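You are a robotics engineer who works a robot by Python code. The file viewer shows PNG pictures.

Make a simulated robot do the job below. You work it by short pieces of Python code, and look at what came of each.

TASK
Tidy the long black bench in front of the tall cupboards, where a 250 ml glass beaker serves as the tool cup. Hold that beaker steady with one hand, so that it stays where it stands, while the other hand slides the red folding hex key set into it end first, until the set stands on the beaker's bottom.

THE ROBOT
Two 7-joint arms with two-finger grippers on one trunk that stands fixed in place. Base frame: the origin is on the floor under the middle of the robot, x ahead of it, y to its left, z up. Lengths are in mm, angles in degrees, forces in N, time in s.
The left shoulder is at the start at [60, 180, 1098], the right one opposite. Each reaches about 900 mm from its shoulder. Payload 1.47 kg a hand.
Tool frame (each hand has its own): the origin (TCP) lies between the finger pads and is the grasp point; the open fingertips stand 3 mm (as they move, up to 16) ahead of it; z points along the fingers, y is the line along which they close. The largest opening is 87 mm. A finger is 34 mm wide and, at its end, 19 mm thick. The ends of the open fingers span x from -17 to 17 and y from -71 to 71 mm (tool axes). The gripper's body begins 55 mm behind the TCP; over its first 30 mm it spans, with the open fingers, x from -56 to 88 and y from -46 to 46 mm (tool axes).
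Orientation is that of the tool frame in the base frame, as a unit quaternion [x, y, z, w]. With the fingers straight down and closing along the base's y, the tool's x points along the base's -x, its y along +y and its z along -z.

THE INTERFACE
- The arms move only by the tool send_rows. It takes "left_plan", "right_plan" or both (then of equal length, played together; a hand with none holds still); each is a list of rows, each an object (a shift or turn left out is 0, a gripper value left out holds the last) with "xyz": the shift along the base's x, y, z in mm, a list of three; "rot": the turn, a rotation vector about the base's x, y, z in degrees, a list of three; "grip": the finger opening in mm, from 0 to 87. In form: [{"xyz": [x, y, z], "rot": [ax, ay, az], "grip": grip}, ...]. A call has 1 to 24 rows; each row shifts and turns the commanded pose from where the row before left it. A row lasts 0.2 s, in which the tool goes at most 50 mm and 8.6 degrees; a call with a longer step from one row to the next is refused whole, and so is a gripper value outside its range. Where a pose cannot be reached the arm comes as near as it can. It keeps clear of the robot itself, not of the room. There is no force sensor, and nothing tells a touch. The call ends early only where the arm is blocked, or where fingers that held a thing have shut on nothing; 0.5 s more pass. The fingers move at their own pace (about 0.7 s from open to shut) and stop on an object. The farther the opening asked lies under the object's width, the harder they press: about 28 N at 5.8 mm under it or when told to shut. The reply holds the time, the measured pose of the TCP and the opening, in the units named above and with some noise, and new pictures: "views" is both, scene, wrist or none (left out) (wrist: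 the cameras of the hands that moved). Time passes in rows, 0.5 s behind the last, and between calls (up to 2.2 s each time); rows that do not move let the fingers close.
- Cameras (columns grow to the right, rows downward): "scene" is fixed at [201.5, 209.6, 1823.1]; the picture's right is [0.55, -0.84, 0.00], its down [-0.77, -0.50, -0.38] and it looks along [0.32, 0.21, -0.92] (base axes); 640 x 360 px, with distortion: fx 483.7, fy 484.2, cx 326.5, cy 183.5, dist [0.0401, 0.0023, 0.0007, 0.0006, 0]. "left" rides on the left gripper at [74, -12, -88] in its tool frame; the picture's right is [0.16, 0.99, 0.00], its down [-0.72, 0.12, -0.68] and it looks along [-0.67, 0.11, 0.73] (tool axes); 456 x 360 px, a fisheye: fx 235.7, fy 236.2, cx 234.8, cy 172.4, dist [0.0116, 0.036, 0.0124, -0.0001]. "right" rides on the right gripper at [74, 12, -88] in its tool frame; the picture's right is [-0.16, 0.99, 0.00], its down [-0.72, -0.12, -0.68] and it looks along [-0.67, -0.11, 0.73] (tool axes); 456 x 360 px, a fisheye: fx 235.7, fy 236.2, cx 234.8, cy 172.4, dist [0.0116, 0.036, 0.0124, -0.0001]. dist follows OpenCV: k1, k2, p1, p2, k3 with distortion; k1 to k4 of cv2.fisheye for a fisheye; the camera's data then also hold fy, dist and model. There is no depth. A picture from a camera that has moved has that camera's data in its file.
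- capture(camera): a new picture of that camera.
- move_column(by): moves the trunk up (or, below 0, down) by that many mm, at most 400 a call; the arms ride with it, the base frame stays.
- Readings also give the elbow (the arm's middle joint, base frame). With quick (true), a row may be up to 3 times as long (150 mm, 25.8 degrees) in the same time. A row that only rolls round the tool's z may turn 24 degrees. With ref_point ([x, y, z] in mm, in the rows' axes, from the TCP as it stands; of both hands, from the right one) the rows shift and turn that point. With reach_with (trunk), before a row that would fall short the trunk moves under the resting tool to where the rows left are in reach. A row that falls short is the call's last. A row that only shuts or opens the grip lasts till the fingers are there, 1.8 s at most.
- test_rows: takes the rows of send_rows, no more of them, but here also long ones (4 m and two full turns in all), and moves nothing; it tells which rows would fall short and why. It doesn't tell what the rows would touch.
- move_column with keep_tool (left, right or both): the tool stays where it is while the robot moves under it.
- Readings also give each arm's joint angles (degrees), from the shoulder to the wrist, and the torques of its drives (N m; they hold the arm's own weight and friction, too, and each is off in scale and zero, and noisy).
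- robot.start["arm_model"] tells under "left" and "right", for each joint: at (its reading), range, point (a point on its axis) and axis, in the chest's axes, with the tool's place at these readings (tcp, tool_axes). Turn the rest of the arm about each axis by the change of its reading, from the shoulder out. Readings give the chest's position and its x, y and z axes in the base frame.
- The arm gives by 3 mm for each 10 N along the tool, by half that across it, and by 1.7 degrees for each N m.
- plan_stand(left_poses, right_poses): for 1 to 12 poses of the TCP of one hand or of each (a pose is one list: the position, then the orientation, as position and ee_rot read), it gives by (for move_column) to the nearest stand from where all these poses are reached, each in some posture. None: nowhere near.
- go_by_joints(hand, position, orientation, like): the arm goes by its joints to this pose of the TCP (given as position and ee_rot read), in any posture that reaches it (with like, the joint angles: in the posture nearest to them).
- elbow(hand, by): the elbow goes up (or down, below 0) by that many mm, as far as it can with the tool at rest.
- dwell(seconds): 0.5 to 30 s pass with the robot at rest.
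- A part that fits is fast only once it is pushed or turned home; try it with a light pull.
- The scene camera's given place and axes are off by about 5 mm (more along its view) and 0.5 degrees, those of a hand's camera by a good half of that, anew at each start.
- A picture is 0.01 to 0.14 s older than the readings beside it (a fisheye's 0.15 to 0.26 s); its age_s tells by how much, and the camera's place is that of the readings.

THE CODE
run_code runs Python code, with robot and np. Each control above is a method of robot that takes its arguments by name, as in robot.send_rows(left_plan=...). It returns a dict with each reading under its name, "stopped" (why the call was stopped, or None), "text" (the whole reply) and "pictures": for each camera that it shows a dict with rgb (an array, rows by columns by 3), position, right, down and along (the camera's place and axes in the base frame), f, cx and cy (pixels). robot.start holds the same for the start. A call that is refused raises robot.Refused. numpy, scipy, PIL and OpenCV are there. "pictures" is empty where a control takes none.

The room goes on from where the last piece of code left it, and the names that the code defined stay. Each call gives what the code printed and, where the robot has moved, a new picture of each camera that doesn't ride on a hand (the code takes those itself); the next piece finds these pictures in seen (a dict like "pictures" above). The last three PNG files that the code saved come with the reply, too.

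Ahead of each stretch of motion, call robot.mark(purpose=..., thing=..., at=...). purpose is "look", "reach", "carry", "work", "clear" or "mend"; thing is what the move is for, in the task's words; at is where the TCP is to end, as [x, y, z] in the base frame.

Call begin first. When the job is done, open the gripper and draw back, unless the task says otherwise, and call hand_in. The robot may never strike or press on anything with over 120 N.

Request:
begin()

```text
The code runs in /workdir/runs/start0.
t: 0.0
left_position: [424.5, 484.0, 1294.7]
left_ee_rot: [0.0, 1.0, 0.001, 0.0]
left_width: 86.7
left_joint angles: [19.9, 6.1, -3.2, 71.0, -18.1, 94.5, -25.8]
left_joint torques: [-4.12, -13.82, 2.57, -7.69, 0.02, 0.07, -0.03]
left_elbow: [130.2, 328.5, 1422.6]
right_position: [456.1, 89.5, 1284.3]
right_ee_rot: [0.0, 1.0, 0.001, 0.0]
right_width: 86.9
right_joint angles: [-46.0, 30.0, -3.2, 71.9, -12.9, 92.0, 44.2]
right_joint torques: [-5.07, -14.63, 2.31, -7.84, -0.15, 0.07, 0.07]
right_elbow: [211.9, -137.9, 1429.9]
trunk travel left (down, up): [-97.0, 133.0]
chest position: [29.0, -0.4, 1098.1]
chest axes: [[1.0, 0.0, 0.0], [0.0, 1.0, 0.0], [0.0, 0.0, 1.0]]
at 0 s; pictures: scene
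```

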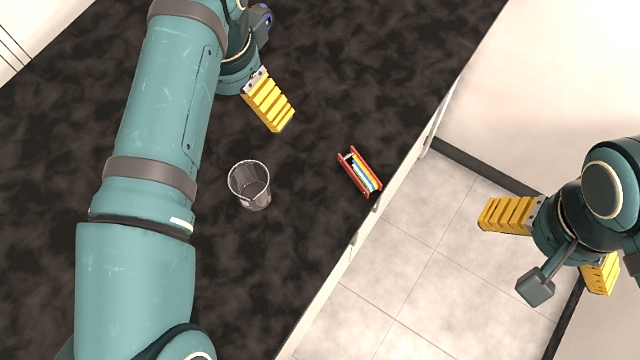

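```python
import cv2, json
from PIL import Image
print(robot.start.keys())
print(robot.start['text'])
print(robot.start['arm_model'])
P={}
for c in ['scene','left','right']:
    r=robot.capture(camera=c)
    p=r['pictures'][c]; P[c]=p
    print(c,{k:v for k,v in p.items() if k!='rgb'})
    im=Image.fromarray(p['rgb']); im=im.resize((im.width*2,im.height*2),Image.LANCZOS); im.save(f'{c}0.png')
```

```text
dict_keys(['stopped', 'text', 't', 'left_position', 'left_ee_rot', 'left_width', 'left_joint angles', 'left_joint torques', 'left_elbow', 'right_position', 'right_ee_rot', 'right_width', 'right_joint angles', 'right_joint torques', 'right_elbow', 'trunk travel left (down, up)', 'chest position', 'chest axes', 'pictures', 'arm_model'])
t: 0.0
left_position: [424.5, 484.0, 1294.7]
left_ee_rot: [0.0, 1.0, 0.001, 0.0]
left_width: 86.7
left_joint angles: [19.9, 6.1, -3.2, 71.0, -18.1, 94.5, -25.8]
left_joint torques: [-4.12, -13.82, 2.57, -7.69, 0.02, 0.07, -0.03]
left_elbow: [130.2, 328.5, 1422.6]
right_position: [456.1, 89.5, 1284.3]
right_ee_rot: [0.0, 1.0, 0.001, 0.0]
right_width: 86.9
right_joint angles: [-46.0, 30.0, -3.2, 71.9, -12.9, 92.0, 44.2]
right_joint torques: [-5.07, -14.63, 2.31, -7.84, -0.15, 0.07, 0.07]
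right_elbow: [211.9, -137.9, 1429.9]
trunk travel left (down, up): [-97.0, 133.0]
chest position: [29.0, -0.4, 1098.1]
chest axes: [[1.0, 0.0, 0.0], [0.0, 1.0, 0.0], [0.0, 0.0, 1.0]]
{'left': {'at': [19.89, 6.1, -3.22, 71.05, -18.11, 94.5, -25.83], 'range': [[-129.0, 129.0], [-84.0, 118.0], [-147.0, 147.0], [2.0, 147.0], [-164.0, 164.0], [-115.0, 115.0], [-172.0, 172.0]], 'point': [[30.0, 122.9, -155.6], [30.0, 179.7, 0.0], [40.9, 220.6, 100.7], [100.7, 328.6, 326.7], [189.6, 384.5, 370.7], [394.6, 483.8, 388.6], [394.6, 483.8, 318.6]], 'axis': [[0.0, 0.3429, 0.9394], [-0.3402, 0.8834, -0.3225], [-0.0999, -0.3749, -0.9217], [-0.3922, 0.8661, -0.3098], [-0.8973, -0.4344, -0.0784], [-0.4357, 0.9001, 0.0], [0.0, 0.0, 1.0]], 'slides': [False, False, False, False, False, False, False], 'tcp': [394.6, 483.8, 196.2], 'tool_axes': [[-1.0, 0.0, 0.0], [0.0, 1.0, 0.0], [0.0, 0.0, -1.0]]}, 'right': {'at': [-46.01, 29.99, -3.18, 71.93, -12.93, 92.01, 44.2], 'range': [[-129.0, 129.0], [-84.0, 118.0], [-147.0, 147.0], [2.0, 147.0], [-164.0, 164.0], [-115.0, 115.0], [-172.0, 172.0]], 'point': [[30.0, -122.9, -155.6], [30.0, -179.7, 0.0], [67.9, -175.2, 102.3], [180.4, -137.8, 331.0], [262.4, -69.8, 371.3], [426.1, 89.3, 379.3], [426.2, 89.3, 309.3]], 'axis': [[0.0, 0.3429, -0.9394], [-0.7195, 0.6524, 0.2382], [0.3472, 0.0409, 0.9369], [-0.685, 0.6934, 0.2236], [0.7166, 0.6966, 0.0351], [-0.697, 0.7171, -0.0001], [0.0001, 0.0, -1.0]], 'slides': [False, False, False, False, False, False, False], 'tcp': [426.2, 89.3, 186.9], 'tool_axes': [[-1.0, 0.0002, -0.0001], [0.0002, 1.0, 0.0], [0.0001, 0.0, -1.0]]}}
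scene {'position': array([ 201.5,  209.6, 1823.1]), 'right': array([ 0.5457, -0.838 ,  0.    ]), 'down': array([-0.7749, -0.5046, -0.3807]), 'along': array([ 0.319 ,  0.2077, -0.9247]), 'f': 483.7, 'cx': 326.5, 'cy': 183.5, 'fy': 484.2, 'dist': array([0.0401, 0.0023, 0.0007, 0.0006, 0.    ]), 'model': 'radial', 'age_s': 0.085}
left {'position': array([ 351.6,  470.9, 1382.2]), 'right': array([-1.578e-01,  9.874e-01, -2.000e-04]), 'down': array([0.7233, 0.1157, 0.6807]), 'along': array([ 0.6722,  0.1073, -0.7325]), 'f': 235.7, 'cx': 234.8, 'cy': 172.4, 'fy': 236.2, 'dist': array([ 0.0116,  0.036 ,  0.0124, -0.0001]), 'model': 'fisheye', 'age_s': 0.19}
right {'position': array([ 381.3,  100.6, 1372.5]), 'right': array([ 1.571e-01,  9.876e-01, -6.000e-04]), 'down': array([ 0.7243, -0.1147,  0.6798]), 'along': array([ 0.6713, -0.1072, -0.7333]), 'f': 235.7, 'cx': 234.8, 'cy': 172.4, 'fy': 236.2, 'dist': array([ 0.0116,  0.036 ,  0.0124, -0.0001]), 'model': 'fisheye', 'age_s': 0.216}
at 0 s; pictures: scene0.png, left0.png, right0.png
```

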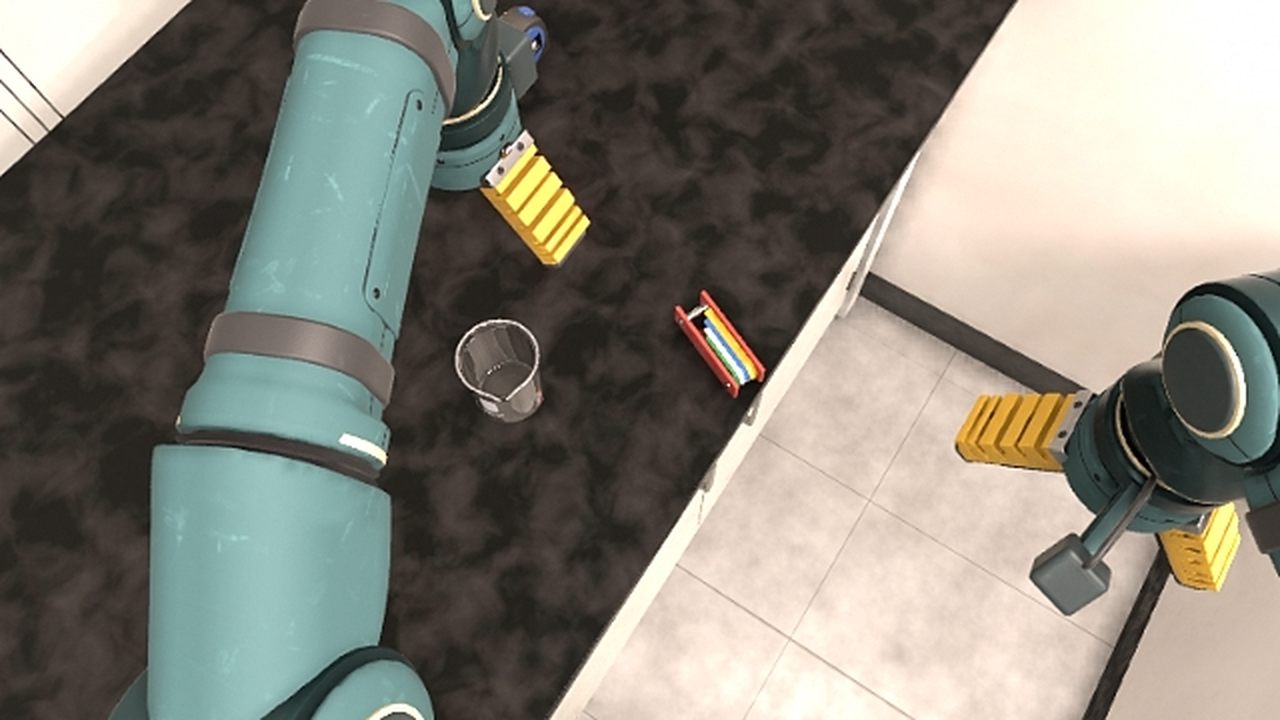

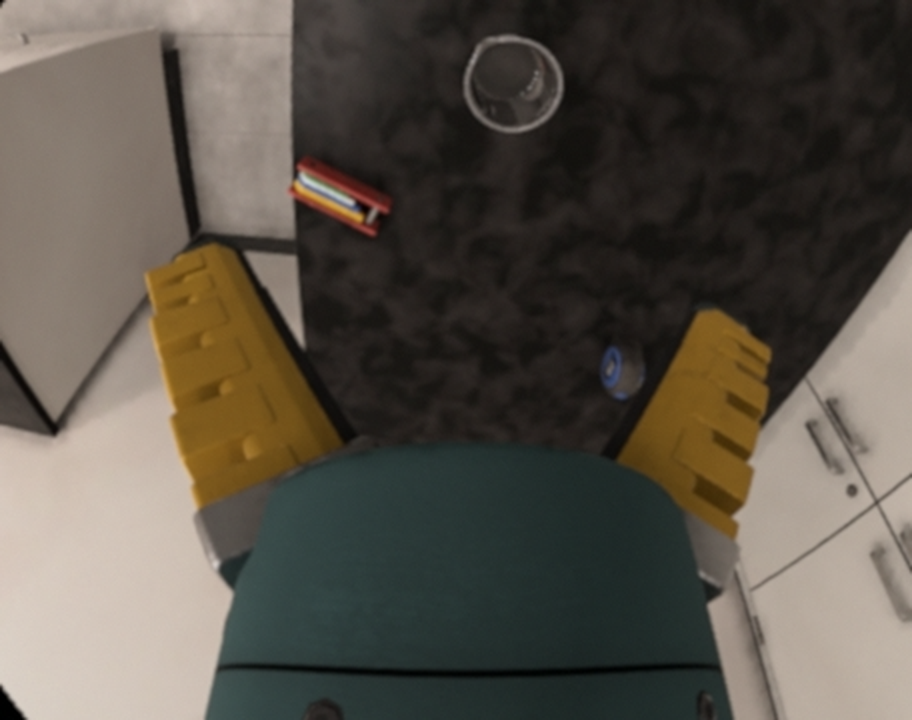

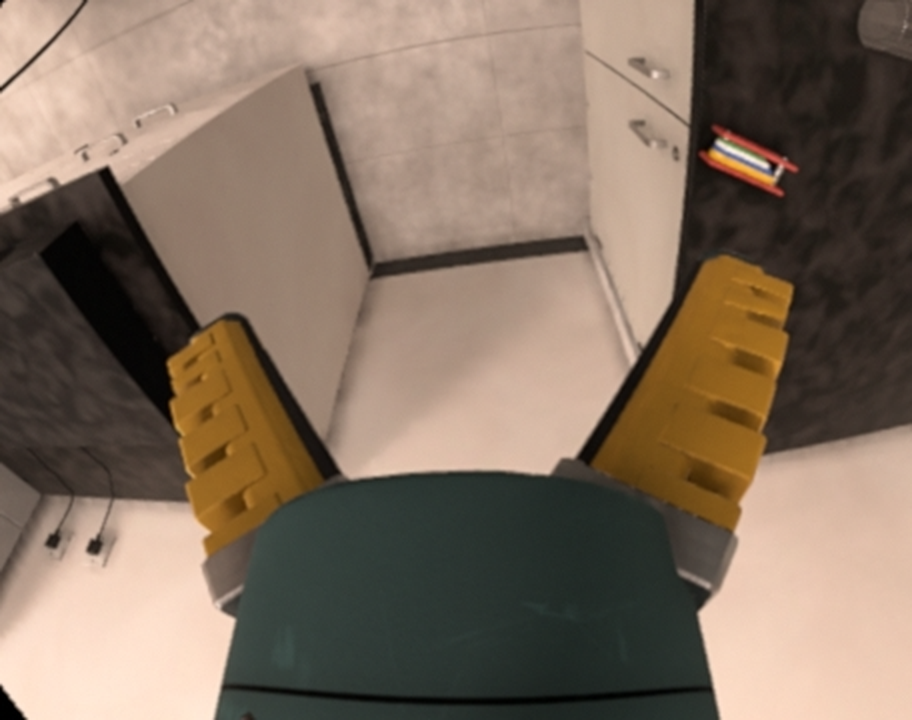

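```python
from scipy.spatial.transform import Rotation as Rot
from scipy.optimize import least_squares
def K(p): return np.array([[p['f'],0,p['cx']],[0,p['fy'],p['cy']],[0,0,1.]])
def Rc(p):
    M=np.array([p['right'],p['down'],p['along']],float).T
    u,s,vt=np.linalg.svd(M); return u@vt
def ray(p,u,v):
    pt=np.array([[[u,v]]],float)
    if p['model']=='fisheye': n=cv2.fisheye.undistortPoints(pt,K(p),np.array(p['dist'],float))[0,0]
    else: n=cv2.undistortPoints(pt,K(p),np.array(p['dist'],float))[0,0]
    d=Rc(p)@np.array([n[0],n[1],1]); return np.array(p['position'],float),d/np.linalg.norm(d)
def proj(p,X):
    X=np.atleast_2d(X).astype(float); Xc=(X-p['position'])@Rc(p)
    if p['model']=='fisheye':
        r=np.hypot(Xc[:,0],Xc[:,1]); th=np.arctan2(r,Xc[:,2]); k=p['dist']
        td=th*(1+k[0]*th**2+k[1]*th**4+k[2]*th**6+k[3]*th**8)
        return np.c_[p['f']*td*Xc[:,0]/r+p['cx'],p['fy']*td*Xc[:,1]/r+p['cy']]
    return cv2.projectPoints(Xc,np.zeros(3),np.zeros(3),K(p),np.array(p['dist'],float))[0][:,0]
def tri(obs):
    A=np.zeros((3,3));b=np.zeros(3);rs=[]
    for p,u,v in obs:
        o,d=ray(p,u,v);M=np.eye(3)-np.outer(d,d);A+=M;b+=M@o;rs.append((o,M))
    X=np.linalg.solve(A,b);return X.round(1),[round(float(np.linalg.norm(M@(X-o))),1) for o,M in rs]
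def onz(p,u,v,z):
    o,d=ray(p,u,v);return o+d*(z-o[2])/d[2]
def crop(p,u0,v0,u1,v1,s,name,gam=1.0,pts=None,grid=10):
    im=p['rgb'][v0:v1,u0:u1]
    im=(255*(im/255.)**gam).astype(np.uint8)
    im=cv2.resize(im,None,fx=s,fy=s,interpolation=cv2.INTER_CUBIC)
    for u in range((u0//grid+1)*grid,u1,grid):
        x=int((u-u0+.5)*s);cv2.line(im,(x,0),(x,8),(0,255,0),1);cv2.putText(im,str(u),(x-12,20),0,.4,(0,255,0),1)
    for v in range((v0//grid+1)*grid,v1,grid):
        y=int((v-v0+.5)*s);cv2.line(im,(0,y),(8,y),(0,255,0),1);cv2.putText(im,str(v),(10,y+4),0,.4,(0,255,0),1)
    if pts is not None:
        for u,v in pts:
            cv2.circle(im,(int((u-u0+.5)*s),int((v-v0+.5)*s)),1,(0,255,255),-1)
    Image.fromarray(im).save(name)
crop(P['scene'],215,130,395,225,7,'a.png',.8)
crop(P['left'],135,5,295,130,7,'b.png',.7)
crop(P['right'],340,0,456,110,8,'c.png',.7)
```

```text
at 0 s; pictures: a.png, b.png, c.png
```

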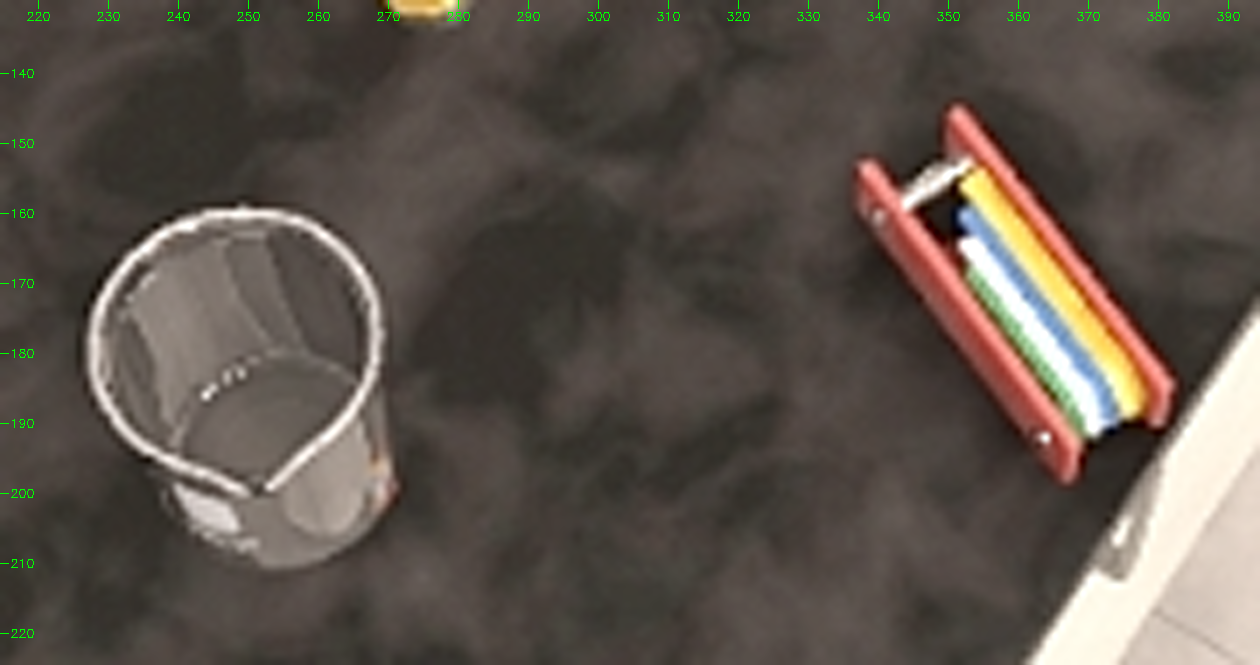

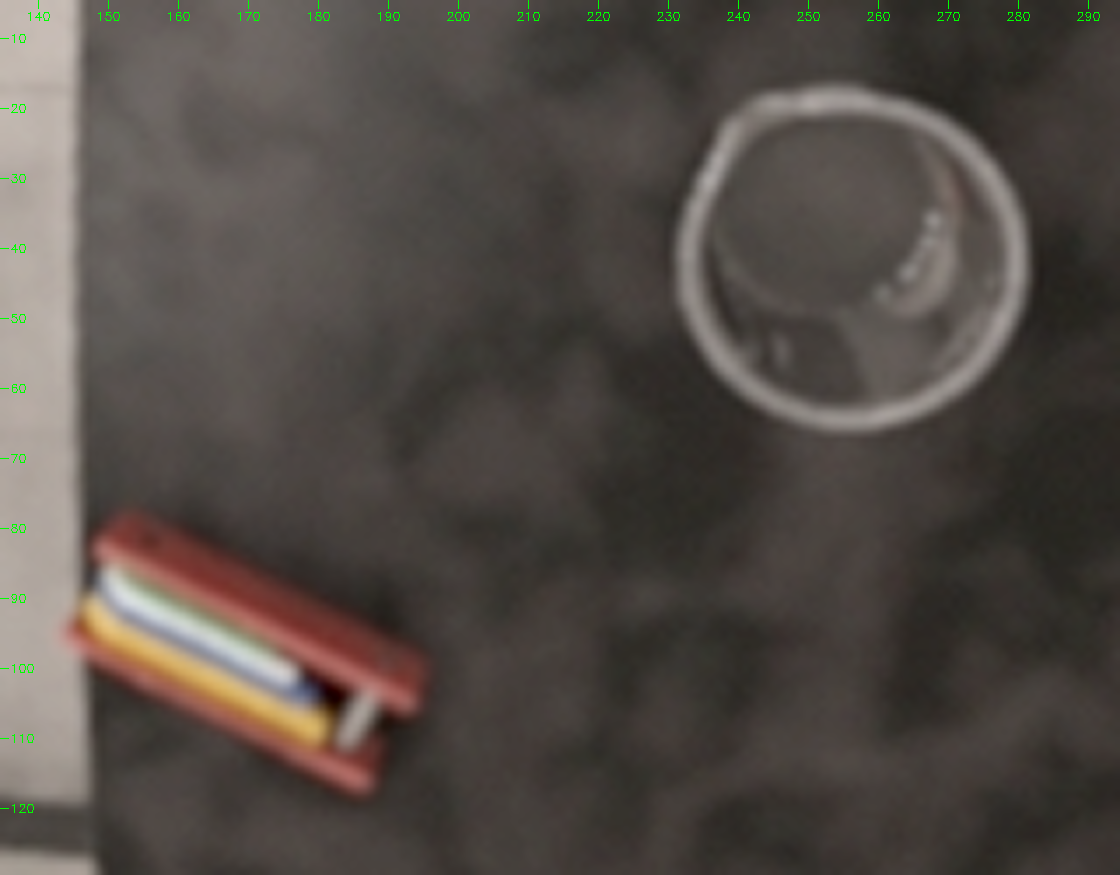

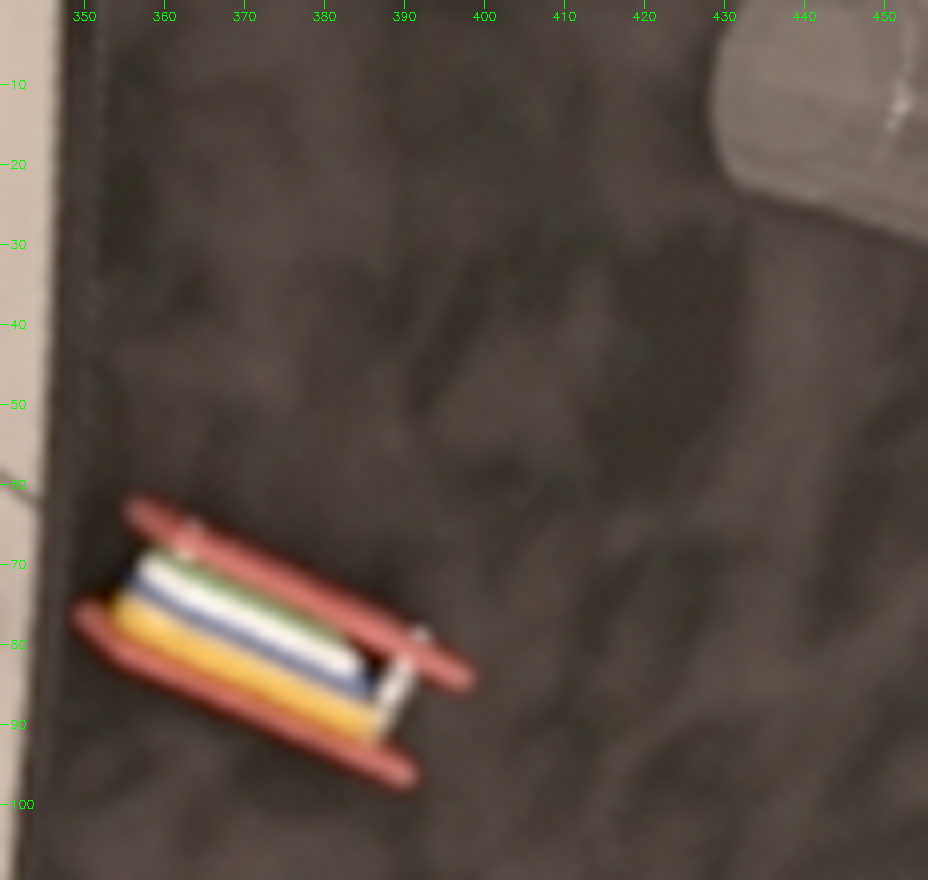

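```python
S,L,R=P['scene'],P['left'],P['right']
print('near plate, +y top',tri([(S,338.3,153),(L,193.3,105),(R,398,84.7)]))
print('far plate, +y top',tri([(S,351.3,145),(L,187.3,116.7),(R,391,96.7)]))
print('near plate, -y top',tri([(S,368.5,193.5),(L,148.7,82.3),(R,360,65.5)]))
print('far plate, -y top',tri([(S,381.7,185),(L,144.3,95),(R,354,81)]))
print('near plate, -y bottom',tri([(S,367,198.3),(L,153,77.7),(R,355.7,62.7)]))
print('far plate, -y bottom',tri([(S,380,190),(R,349.3,76)]))
print('pin',tri([(S,348.3,155.7),(L,185.7,107.3),(R,389,86)]))
print('rim centre',tri([(S,248.3,178.5),(L,256.3,41.7)]))
print('bottom centre',tri([(S,254.5,195),(L,253,33)]))
print('spout',tri([(S,251.5,200.3),(L,241.5,21)]))
rimS=[(228,179),(249,160),(268.3,178),(234.5,165.5),(263.5,165.5),(232,189.5),(265.5,187.5)]
rimL=[(232.8,42),(256,64.5),(280,42),(256,18.7),(239.5,58),(273,58),(272.5,25)]
def res(x):
    r=[]
    for p,pp in((S,rimS),(L,rimL)):
        for u,v in pp:
            X=onz(p,u,v,x[2]);r.append(np.hypot(X[0]-x[0],X[1]-x[1])-x[3])
    return r
s=least_squares(res,[430,500,1000,36]);print(s.x,np.round(s.fun,1))
for z in (900,910,920):
    print(z,[onz(S,u,v,z).round() for u,v in[(394,175),(362,224),(275,359),(508,0)]],[onz(L,u,v,z).round() for u,v in[(146,20),(148,120)]])
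    print('blue',onz(L,311,185,z+30),onz(S,264,15,z+30))
    print('back edge',onz(S,0,88,z),onz(S,95,0,z),onz(L,404,189,z),onz(L,455,116,z))
```

```text
near plate, +y top (array([574.4, 421.5, 948.2]), [2.7, 3.1, 1.0])
far plate, +y top (array([603.7, 409.9, 947.7]), [2.1, 3.3, 1.4])
near plate, -y top (array([534.2, 326.2, 942.6]), [2.1, 4.1, 2.5])
far plate, -y top (array([564.8, 314.9, 942.7]), [2.8, 3.0, 0.3])
near plate, -y bottom (array([534.4, 327.5, 917.9]), [3.0, 3.3, 0.5])
far plate, -y bottom (array([562.6, 315.3, 916.1]), [1.2, 1.2])
pin (array([583.1, 404.2, 940.9]), [2.2, 5.3, 3.1])
rim centre (array([ 416.1,  515.8, 1011.2]), [4.0, 4.0])
bottom centre (array([416.8, 517.2, 923.4]), [4.0, 4.0])
spout (array([389. , 489.6, 997.8]), [5.1, 5.1])
[ 416.27018105  515.41283885 1015.92522774   35.96066062] [ 3.6 -3.6 -2.2  0.2 -4.3  4.1  1.   1.   3.5 -1.5 -3.3  3.5  1.7 -3.8]
900 [array([612., 310., 900.]), array([485., 310., 900.]), array([186., 309., 900.]), array([1160.,  311.,  900.])] [array([421., 306., 900.]), array([656., 305., 900.])]
blue [780.61428132 759.97001723 930.        ] [784.13138036 761.94535613 930.        ]
back edge [ 318.16800801 1143.85118758  900.        ] [ 615.84313845 1144.46720705  900.        ] [ 778.24648081 1156.62869023  900.        ] [ 468.99902769 1144.73911769  900.        ]
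910 [array([608., 309., 910.]), array([482., 309., 910.]), array([186., 308., 910.]), array([1150.,  310.,  910.])] [array([419., 309., 910.]), array([650., 309., 910.])]
blue [771.12701283 753.57749141 940.        ] [777.60768335 755.76077034 940.        ]
back edge [ 316.90413619 1133.73038607  910.        ] [ 611.35453333 1134.33973216  910.        ] [ 769.39856541 1142.40785468  910.        ] [ 466.56437345 1130.76485145  910.        ]
920 [array([604., 308., 920.]), array([479., 308., 920.]), array([186., 307., 920.]), array([1139.,  309.,  920.])] [array([418., 313., 920.]), array([643., 312., 920.])]
blue [761.63974433 747.1849656  950.        ] [771.08398634 749.57618456 950.        ]
back edge [ 315.64026437 1123.60958456  920.        ] [ 606.86592821 1124.21225727  920.        ] [ 760.55065    1128.18701913  920.        ] [ 464.1297192  1116.79058522  920.        ]
at 0 s; pictures: none, as the robot has not moved
```

```python
def avg(c,n=12):
    ps=[robot.capture(camera=c)['pictures'][c] for i in range(n)]
    p=dict(ps[-1]); p['rgb']=np.mean([q['rgb'] for q in ps],0)
    for k in ('position','right','down','along'): p[k]=np.mean([q[k] for q in ps],0)
    p['sd']=np.std([q['position'] for q in ps],0)
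    return p
S,L,R=avg('scene'),avg('left'),avg('right')
print(L['position'],L['sd'],R['position'],R['sd'])
def ori(head,pitch,camup=True):
    h,t=np.radians([head,pitch])
    z=np.array([np.cos(h)*np.cos(t),np.sin(h)*np.cos(t),-np.sin(t)])
    x=np.array([np.cos(h)*np.sin(t),np.sin(h)*np.sin(t),np.cos(t)])*(1 if camup else -1)
    return Rot.from_matrix(np.c_[x,np.cross(z,x),z])
def pose(p,r): return [float(a) for a in p]+[float(a) for a in r.as_quat()]
print(robot.plan_stand(right_poses=[pose([416,515,1025],ori(67,90,False))]))
print(robot.plan_stand(left_poses=[pose([549,320,935],ori(67,0)),pose([416,515,1025],ori(67,90)),pose([416,515,1150],ori(67,90))],right_poses=[pose([416,515,970],ori(80,12))]))
crop(S,328,135,392,205,14,'a.png',.8)
crop(S,220,150,284,218,14,'b.png',.8)
Image.fromarray(cv2.resize(S['rgb'][120:330,460:640].astype(np.uint8),None,fx=5,fy=5,interpolation=cv2.INTER_CUBIC)).save('c.png')
```

```text
[ 351.6  470.9 1382.2] [5.68434189e-14 5.68434189e-14 4.54747351e-13] [ 381.3  100.6 1372.5] [1.13686838e-13 1.42108547e-14 0.00000000e+00]
{'stopped': None, 'text': 'by: None', 'by': None, 'pictures': {}}
{'stopped': None, 'text': 'by: 0.0', 'by': 0.0, 'pictures': {}}
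at 0 s; pictures: scene, a.png, b.png, c.png
```

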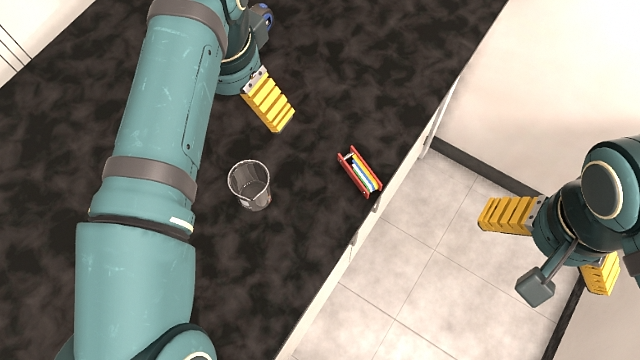

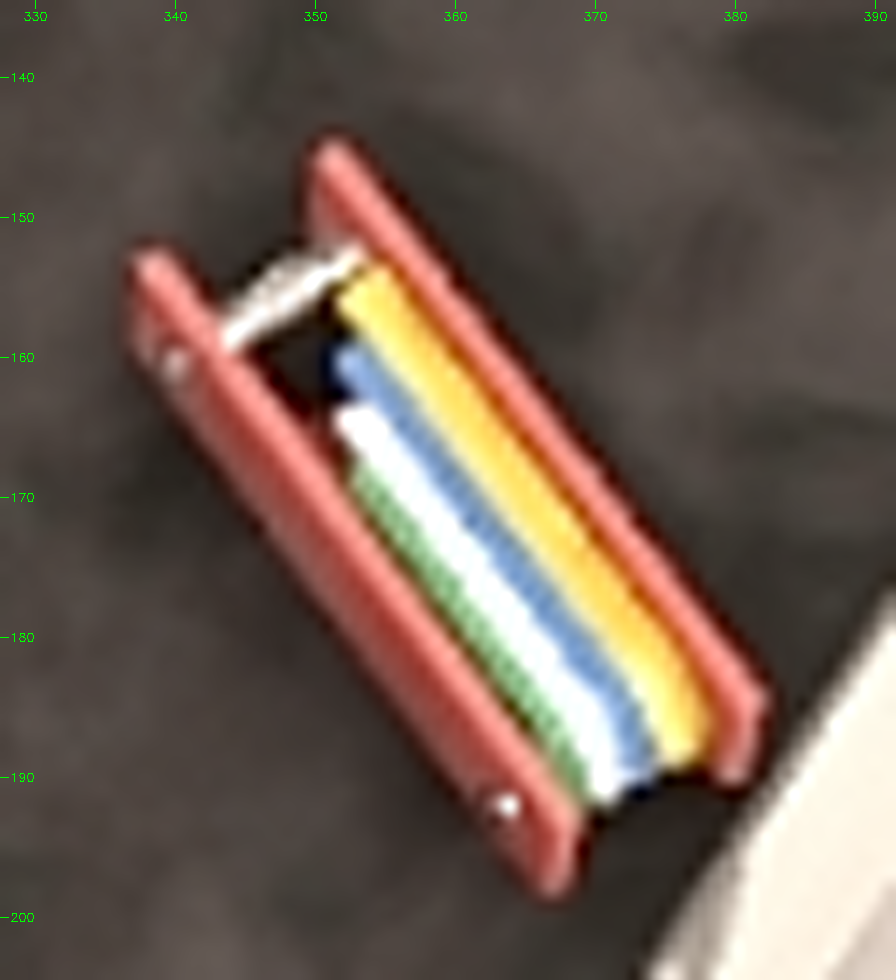

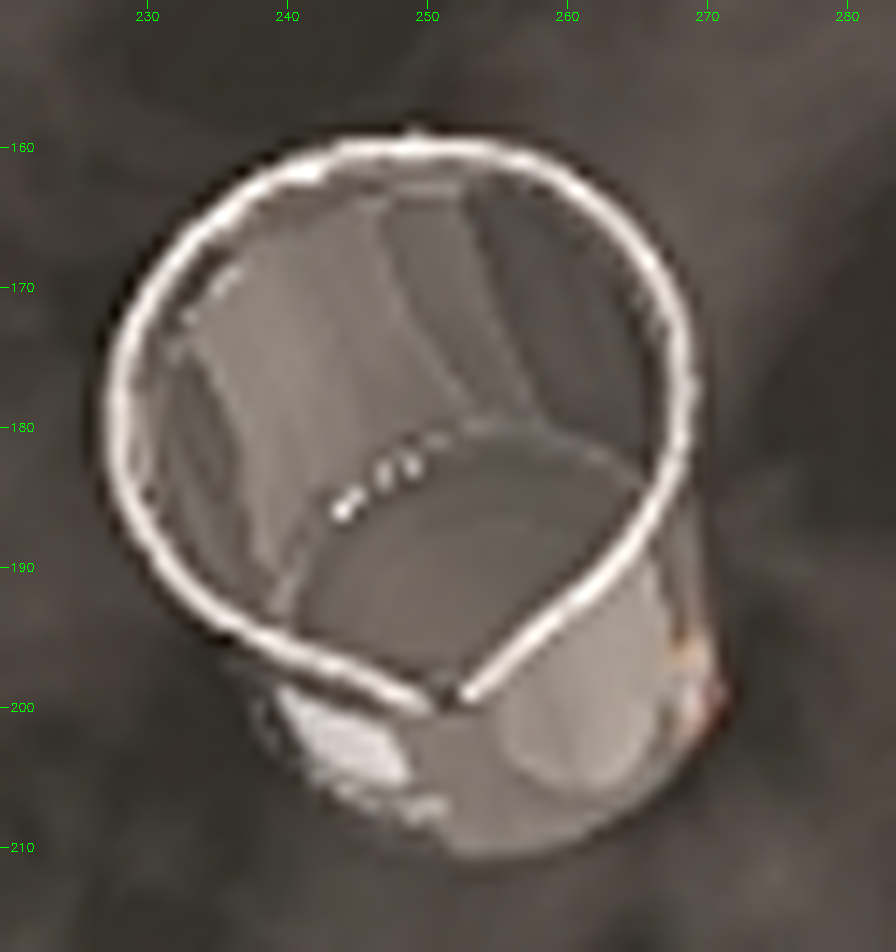

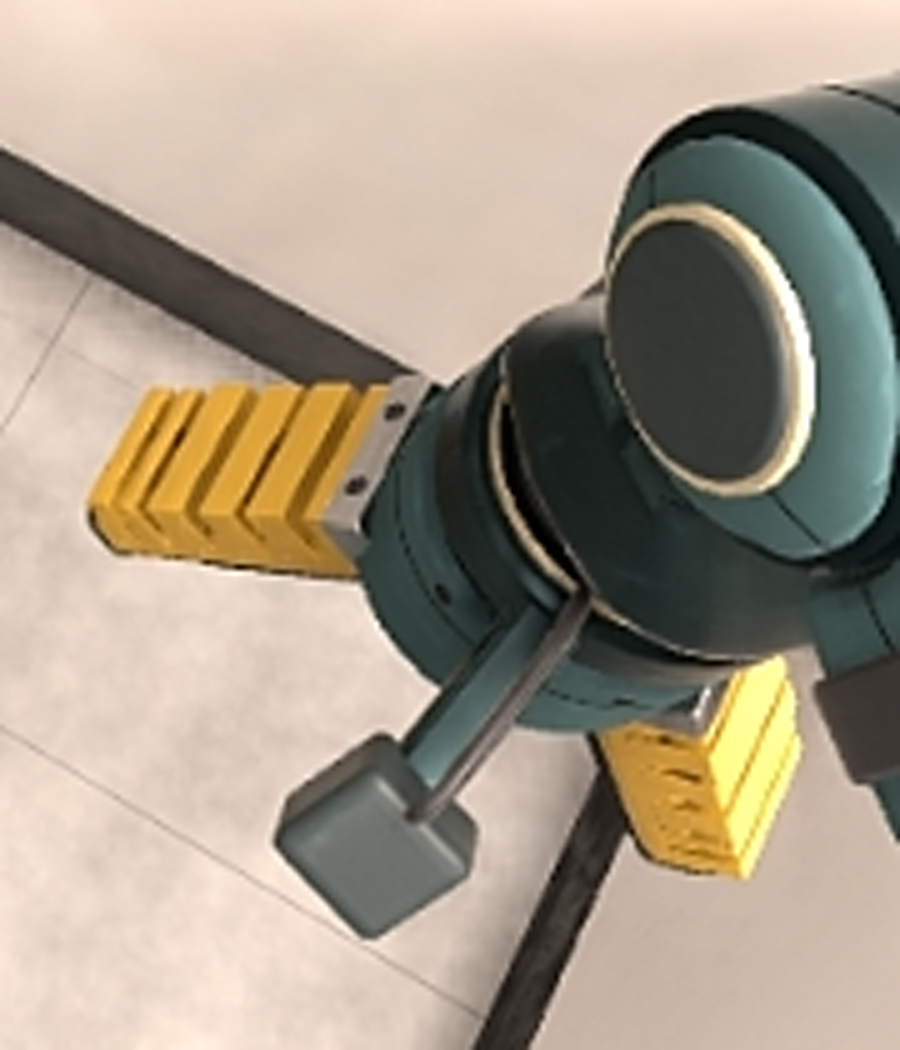

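```python
st=robot.start
def tool(st,h): return np.array(st[h+'_position'],float),Rot.from_quat(st[h+'_ee_rot'])
def ontoolx(p,T,u,v,x):
    o,d=ray(p,u,v);o=T[1].inv().apply(o-T[0]);d=T[1].inv().apply(d);return (o+d*(x-o[0])/d[0]).round(1)
TL=(np.array([424.6,483.8,1294.3]),Rot.from_quat([0,1,0,0]))
print(TL[1].inv().apply(L['position']-TL[0]))
crop(L,60,110,200,300,5,'a.png',.6)
crop(L,285,140,400,310,6,'b.png',.6)
crop(R,280,0,410,270,4,'c.png',.6)
for u,v in [(108,122),(119,126),(176,217),(170,223),(73,137),(98,254),(352,156),(348,160),(303,227),(309,230),(385,175),(368,266)]:
    print((u,v),ontoolx(L,TL,u,v,17))
print('handles',tri([(S,375,208),(R,322,66)]),tri([(S,353,240),(R,322,34)]),tri([(S,375,208),(R,322,34)]),tri([(S,353,240),(R,322,66)]))
```

```text
[ 73.  -12.9 -87.9]
(108, 122) [ 17.  -61.3  -3.6]
(119, 126) [ 17.  -54.8  -6. ]
(176, 217) [ 17.  -21.1 -48.6]
(170, 223) [ 17.  -22.4 -50.9]
(73, 137) [ 17.  -72.3 -16.9]
(98, 254) [ 17.  -39.8 -63.9]
(352, 156) [17.  53.6 -5.4]
(348, 160) [17.  49.6 -9.3]
(303, 227) [ 17.   17.5 -48.1]
(309, 230) [ 17.   19.4 -49.1]
(385, 175) [ 17.   69.1 -16.3]
(368, 266) [ 17.   37.6 -62.1]
handles (array([610.5, 328.2, 688.3]), [6.4, 6.4]) (array([517.3, 334.8, 663.4]), [6.5, 6.5]) (array([511.2, 290.9, 865. ]), [33.0, 33.0]) (array([523.8, 302.2, 807.6]), [52.4, 52.4])
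at 0 s; pictures: a.png, b.png, c.png
```

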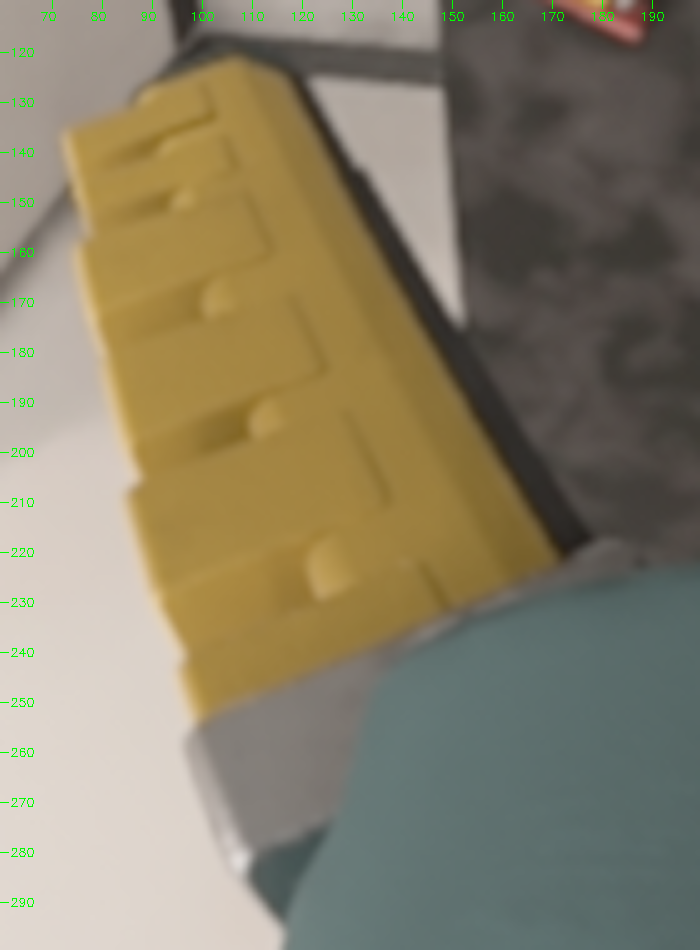

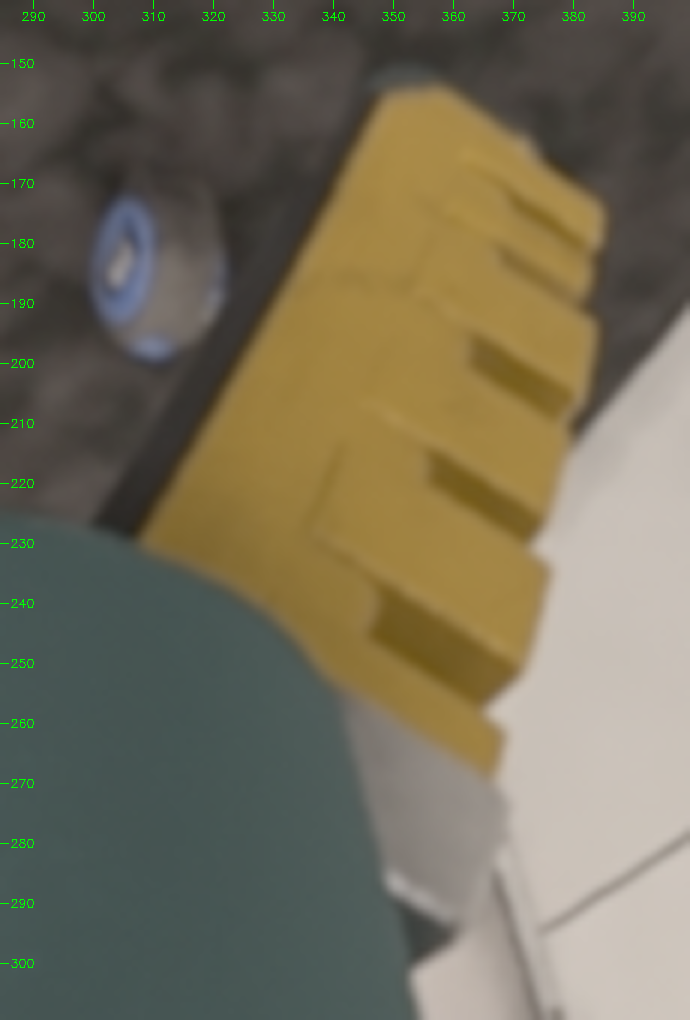

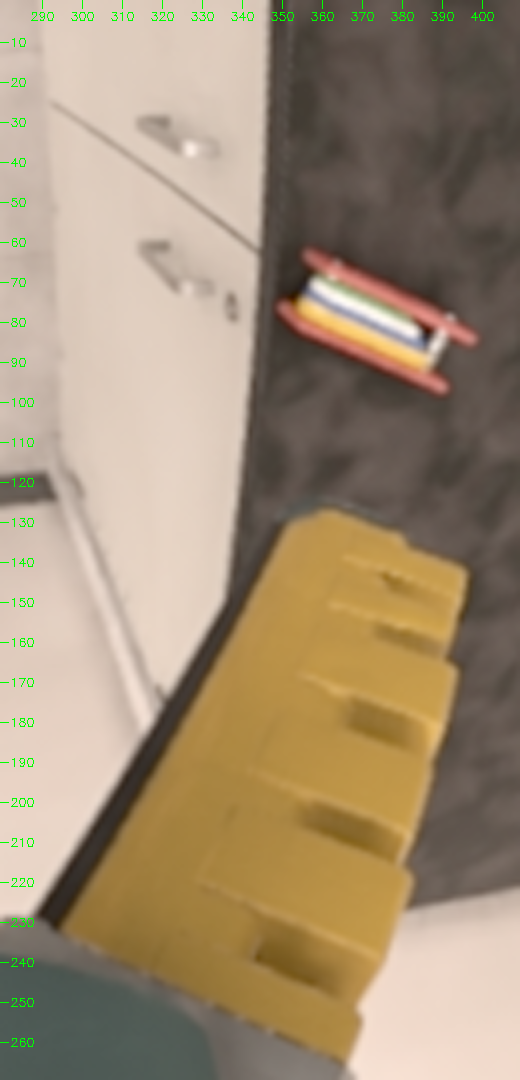

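```python
AM=st['arm_model']
def fk(h,q,chest=np.array([30.,0,1098.])):
    m=AM[h];Rr=Rot.identity();t=np.zeros(3);pts=[]
    for i in range(7):
        p=np.array(m['point'][i]);a=np.array(m['axis'][i]);a/=np.linalg.norm(a)
        pts.append(Rr.apply(p)+t+chest)
        r=Rot.from_rotvec(a*np.radians(q[i]-m['at'][i]))
        t=t+Rr.apply(p-r.apply(p));Rr=Rr*r
    return Rr.apply(m['tcp'])+t+chest,Rr*Rot.from_matrix(np.array(m['tool_axes']).T),np.array(pts)
def ik(h,p,r,q0,w=.02):
    lo,hi=np.array(AM[h]['range']).T
    def f(q):
        P_,R_,_=fk(h,q);return np.r_[P_-p,(R_*r.inv()).as_rotvec()*300,(q-q0)*w]
    s=least_squares(f,np.clip(q0,lo+.1,hi-.1),bounds=(lo,hi));return s.x,np.linalg.norm(s.fun[:6])
rng=np.random.default_rng(0)
for h,p,r in [('left',[548,317,935],ori(67,3)),('right',[412,506,974],ori(65,8))]:
    lo,hi=np.array(AM[h]['range']).T
    out=[]
    for i in range(25):
        q,e=ik(h,np.array(p,float),r,np.array(AM[h]['at']) if i==0 else rng.uniform(lo,hi)*.8)
        if e<1: out.append((q.round(),fk(h,q)[2][3].round()))
    for o in out: print(h,*o)
def row(p0,r0,p1,r1): return {'xyz':[float(a) for a in np.array(p1)-p0],'rot':[float(a) for a in np.degrees((r1*r0.inv()).as_rotvec())]}
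print(robot.test_rows(left_plan=[row(TL[0],TL[1],[520,300,1080],ori(67,50)),row(np.array([520,300,1080]),ori(67,50),[528,270,940],ori(67,3))]))
```

```text
left [  -8.   57.  -11.  115. -112.   93.  -12.] [ 385.  202. 1265.]
left [-57. 117. -83. 115. 155. -13. 133.] [ 265. -114. 1026.]
left [  20.   59.   21.  115. -130.  115.  -26.] [ 376.  327. 1210.]
left [ -29.   66.  -36.  115. -101.   73.   -6.] [ 373.   86. 1263.]
left [   6.   57.    5.  115. -120.  105.  -18.] [ 383.  267. 1245.]
left [  -8.   57.  -12.  115. -112.   93.  -12.] [ 385.  201. 1266.]
left [ -14.   59.  -19.  115. -109.   88.  -10.] [ 383.  169. 1270.]
left [  20.   59.   21.  115.   50. -115.  154.] [ 376.  327. 1210.]
left [-55. 105. -75. 115. -62.  23. -16.] [ 291. -104. 1092.]
left [  20.   59.   21.  115.   50. -115.  154.] [ 376.  327. 1210.]
left [ -16.   59.  -21.  115. -108.   86.  -10.] [ 382.  160. 1270.]
left [ -19.   60.  -24.  115. -106.   83.   -9.] [ 381.  144. 1270.]
left [  20.   59.   21.  115. -130.  115.  -26.] [ 376.  327. 1210.]
left [  20.   59.   21.  115.   50. -115.  154.] [ 376.  327. 1210.]
left [  20.   59.   21.  115.   50. -115.  154.] [ 376.  327. 1210.]
right [-27.  94.  50.  79.  -4. -39. 114.] [ 368.   17. 1115.]
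right [-36.  87.  35.  79.  -5. -40. 133.] [ 344.   40. 1168.]
right [-17. 116.  79.  79.  -1. -38.  72.] [360.  -3. 986.]
right [-58.  79.   1.  79.  -5. -42. 172.] [ 251.  102. 1233.]
right [ -69.   81.  -14.   79.   -4.  -43. -172.] [ 202.  128. 1236.]
right [-102.  118.  -81.   79.    2.  -44.  -91.] [  33.  181. 1042.]
right [-25.  97.  54.  79.  -3. -39. 107.] [ 372.   12. 1096.]
right [-16. 118.  81.  79.  -0. -38.  68.] [356.  -3. 975.]
right [-17. 113.  75.  79.  -1. -38.  77.] [ 366.   -3. 1003.]
right [-21. 103.  63.  79.  -3. -38.  95.] [ 375.    3. 1059.]
right [-54.  80.   8.  79.  -5. -42. 164.] [ 273.   89. 1227.]
{'stopped': None, 'text': 'every row is in reach', 'every row is in reach': '', 'pictures': {}}
at 0 s; pictures: scene
```

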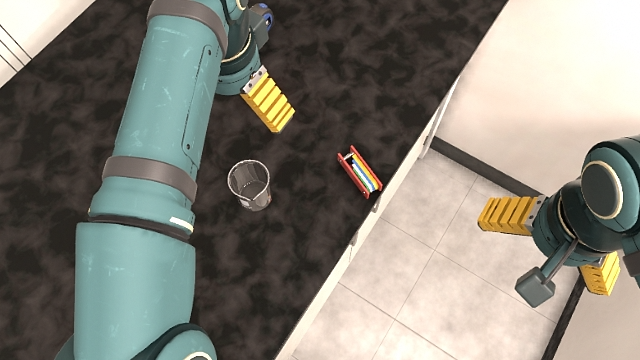

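```python
from scipy.interpolate import CubicSpline,PchipInterpolator
from scipy.spatial.transform import RotationSpline
def path(wps,n,ts=None,ease=.18):
    ps=np.array([w[0] for w in wps],float);rs=Rot.concatenate([w[1] for w in wps])
    if ts is None:
        d=[max(np.linalg.norm(ps[i+1]-ps[i])/50,np.degrees((rs[i+1]*rs[i].inv()).magnitude())/8.6,1e-3) for i in range(len(ps)-1)]
        ts=np.r_[0,np.cumsum(d)]/sum(d)
    u=(np.arange(n)+.5)/n;v=np.minimum(1,np.minimum(u,1-u)/ease+.1);s=np.clip(np.r_[0,np.cumsum(v)]/v.sum(),0,1)
    return PchipInterpolator(ts,ps)(s),RotationSpline(ts,rs)(s)
def rows(pr,grip=None):
    p,r=pr;o=[row(p[i],r[i],p[i+1],r[i+1]) for i in range(len(p)-1)]
    for k,g in (grip or {}).items(): o[k]['grip']=g
    return o
def mx(o): return round(max(np.linalg.norm(a['xyz']) for a in o),1),round(max(np.linalg.norm(a['rot']) for a in o),1)
def sim(h,pr,q):
    out=[]
    for p,r in zip(*pr):
        q,e=ik(h,p,r,np.array(q,float));out.append((q,e,fk(h,q)[2]))
    return out
TR=(np.array([456.2,89.3,1284.9]),Rot.from_quat([0,1,0,0]))
L1=(np.array([530,285,1010.]),ori(67,33)); R1=(np.array([445,5,1275.]),ori(80,90))
pl=path([TL,L1],19);pr=path([TR,R1],19)
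rl=rows(pl,{10:62});rr=rows(pr);print(mx(rl),mx(rr))
sl=sim('left',pl,AM['left']['at']);sr=sim('right',pr,AM['right']['at'])
for i in range(0,20,2): print(pl[0][i].round(),sl[i][0].round(),sl[i][2][3].round(),sl[i][2][5].round(),'|',pr[0][i].round(),sr[i][0].round())
print(robot.test_rows(left_plan=rl,right_plan=rr)['text'])
R2=(np.array([375,425,1000.]),ori(65,12));R3=(np.array([412,506,974.]),ori(65,8))
print(robot.test_rows(right_plan=[row(*TR,*R1),row(*R1,*R2),row(*R2,*R3)])['text'])
```

```text
(np.float64(22.3), np.float64(7.5)) (np.float64(5.3), np.float64(6.2))
[ 425.  484. 1294.] [ 20.   6.  -3.  71. -18.  95. -26.] [ 131.  329. 1425.] [ 425.  484. 1487.] | [ 456.   89. 1285.] [-46.  30.  -3.  72. -13.  92.  44.]
[ 430.  474. 1281.] [ 18.   6.  -2.  75. -22.  92. -28.] [ 131.  326. 1426.] [ 435.  465. 1473.] | [ 456.   85. 1284.] [-46.  29.  -4.  73. -13.  92.  49.]
[ 442.  452. 1248.] [ 15.   6.   0.  83. -30.  88. -31.] [ 133.  321. 1427.] [ 457.  419. 1438.] | [ 454.   76. 1283.] [-47.  28.  -7.  75. -12.  91.  59.]
[ 455.  427. 1213.] [ 12.   7.   2.  91. -39.  83. -33.] [ 142.  317. 1427.] [ 475.  369. 1396.] | [ 453.   65. 1282.] [-48.  27.  -9.  76. -11.  90.  70.]
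[ 468.  403. 1178.] [  9.   9.   4.  98. -48.  79. -34.] [ 156.  313. 1425.] [ 486.  319. 1351.] | [ 452.   55. 1281.] [-50.  26. -12.  78. -11.  89.  81.]
[ 481.  378. 1143.] [  7.  13.   5. 105. -58.  76. -35.] [ 176.  308. 1420.] [ 491.  271. 1303.] | [ 450.   45. 1280.] [-51.  24. -14.  80. -10.  89.  92.]
[ 494.  354. 1108.] [  4.  17.   6. 111. -67.  74. -35.] [ 201.  301. 1413.] [ 490.  228. 1254.] | [ 449.   34. 1278.] [-52.  23. -17.  81. -10.  88. 103.]
[ 507.  329. 1073.] [  2.  22.   6. 115. -78.  73. -34.] [ 231.  291. 1402.] [ 485.  189. 1204.] | [ 447.   24. 1277.] [-53.  22. -19.  83.  -9.  88. 114.]
[ 520.  305. 1038.] [ -1.  28.   6. 119. -88.  73. -34.] [ 262.  278. 1387.] [ 476.  157. 1154.] | [ 446.   13. 1276.] [-54.  21. -21.  85.  -9.  87. 125.]
[ 528.  288. 1014.] [ -2.  32.   5. 121. -95.  74. -35.] [ 284.  268. 1374.] [ 468.  139. 1121.] | [ 445.    6. 1275.] [-55.  20. -23.  86.  -9.  87. 133.]
every row is in reach
every row is in reach
at 0 s; pictures: scene
```

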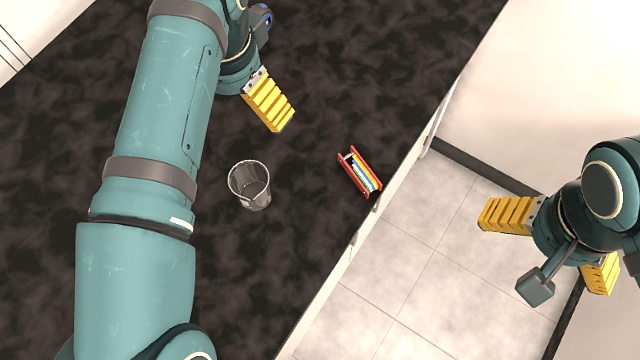

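```python
robot.mark(purpose='reach',thing='red folding hex key set',at=[548,318,935])
r=robot.send_rows(left_plan=rl,right_plan=rr)
print(r['text'])
CL,CR=L1,R1
L1p=avg('left',6);S1=avg('scene',6);st1=r
def full(p,name,s=2.5,g=.75): crop(p,0,0,p['rgb'].shape[1],p['rgb'].shape[0],s,name,g,grid=20)
full(L1p,'a.png')
```

```text
t: 4.2
left_position: [530.1, 286.3, 1008.5]
left_ee_rot: [0.733, 0.484, 0.398, -0.265]
left_width: 63.2
left_joint angles: [-3.3, 32.9, 3.8, 121.1, -96.4, 73.3, -35.1]
left_joint torques: [-6.47, -16.73, 2.6, -4.53, -0.65, 1.09, -0.03]
left_elbow: [290.1, 263.6, 1371.0]
right_position: [444.6, 5.1, 1276.1]
right_ee_rot: [0.766, 0.643, 0.002, -0.001]
right_width: 86.9
right_joint angles: [-55.0, 19.9, -22.8, 86.0, -9.2, 86.4, 134.2]
right_joint torques: [-4.41, -10.27, 1.7, -7.94, 0.01, -0.01, 0.19]
right_elbow: [161.4, -182.0, 1450.0]
left joints allow a turn about the tool's z of: [130.0, -210.0]
right joints allow a turn about the tool's z of: [40.0, -320.0]
trunk travel left (down, up): [-97.0, 133.0]
chest position: [28.9, -0.4, 1098.1]
chest axes: [[1.0, 0.0, 0.0001], [0.0, 1.0, 0.0], [-0.0001, 0.0, 1.0]]
at 4 s; pictures: scene, a.png
```

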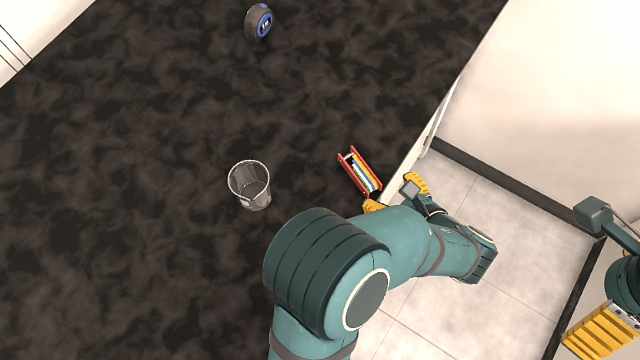

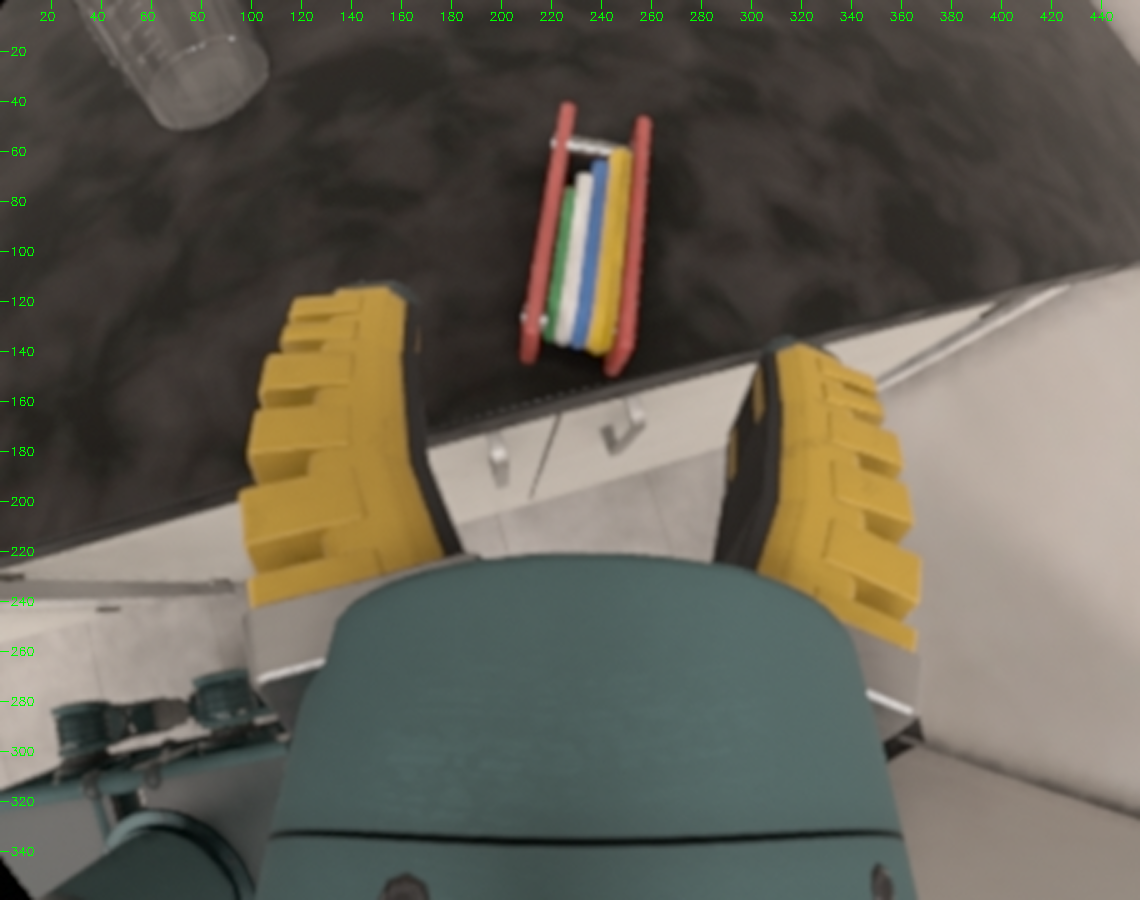

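```python
def toolfromcam(p,h):
    sg=1 if h=='left' else -1
    Rct=Rot.from_quat([0,1,0,0]).inv()*Rot.from_matrix(Rc(P[h]))
    Rt=Rot.from_matrix(Rc(p))*Rct.inv()
    return p['position']-Rt.apply([74,-12*sg,-88]),Rt
T1=toolfromcam(L1p,'left');print(T1[0],(T1[1]*L1[1].inv()).as_rotvec(degrees=True))
for u,v in [(161,121),(161,141),(163,183),(177,222),(168,120),(171,181),(310,142),(311,181),(311,202),(304,226),(117,118),(350,152),(158,112),(312,134)]:
    print((u,v),ontoolx(L1p,T1,u,v,17))
crop(L1p,195,30,275,165,8,'a.png',.7)
crop(L,135,70,205,125,14,'b.png',.7)
crop(L1p,20,0,120,65,10,'c.png',.7)
```

```text
[ 531.94495771  284.71892672 1009.5815223 ] [0.24469589 0.09842594 0.0034717 ]
(161, 121) [ 17.  -36.8   2.5]
(161, 141) [ 17.  -33.  -12.5]
(163, 183) [ 17.  -26.9 -35.1]
(177, 222) [ 17.  -19.7 -49.7]
(168, 120) [ 17.  -33.9   4. ]
(171, 181) [ 17.  -24.4 -33.8]
(310, 142) [17.  33.7  1.7]
(311, 181) [ 17.   27.  -25.7]
(311, 202) [ 17.   24.3 -36.6]
(304, 226) [ 17.   19.4 -47.1]
(117, 118) [ 17.  -58.3   1.7]
(350, 152) [17.  55.8 -0.8]
(158, 112) [ 17.  -40.4  10.4]
(312, 134) [17.  37.   9.6]
at 4 s; pictures: a.png, b.png, c.png
```

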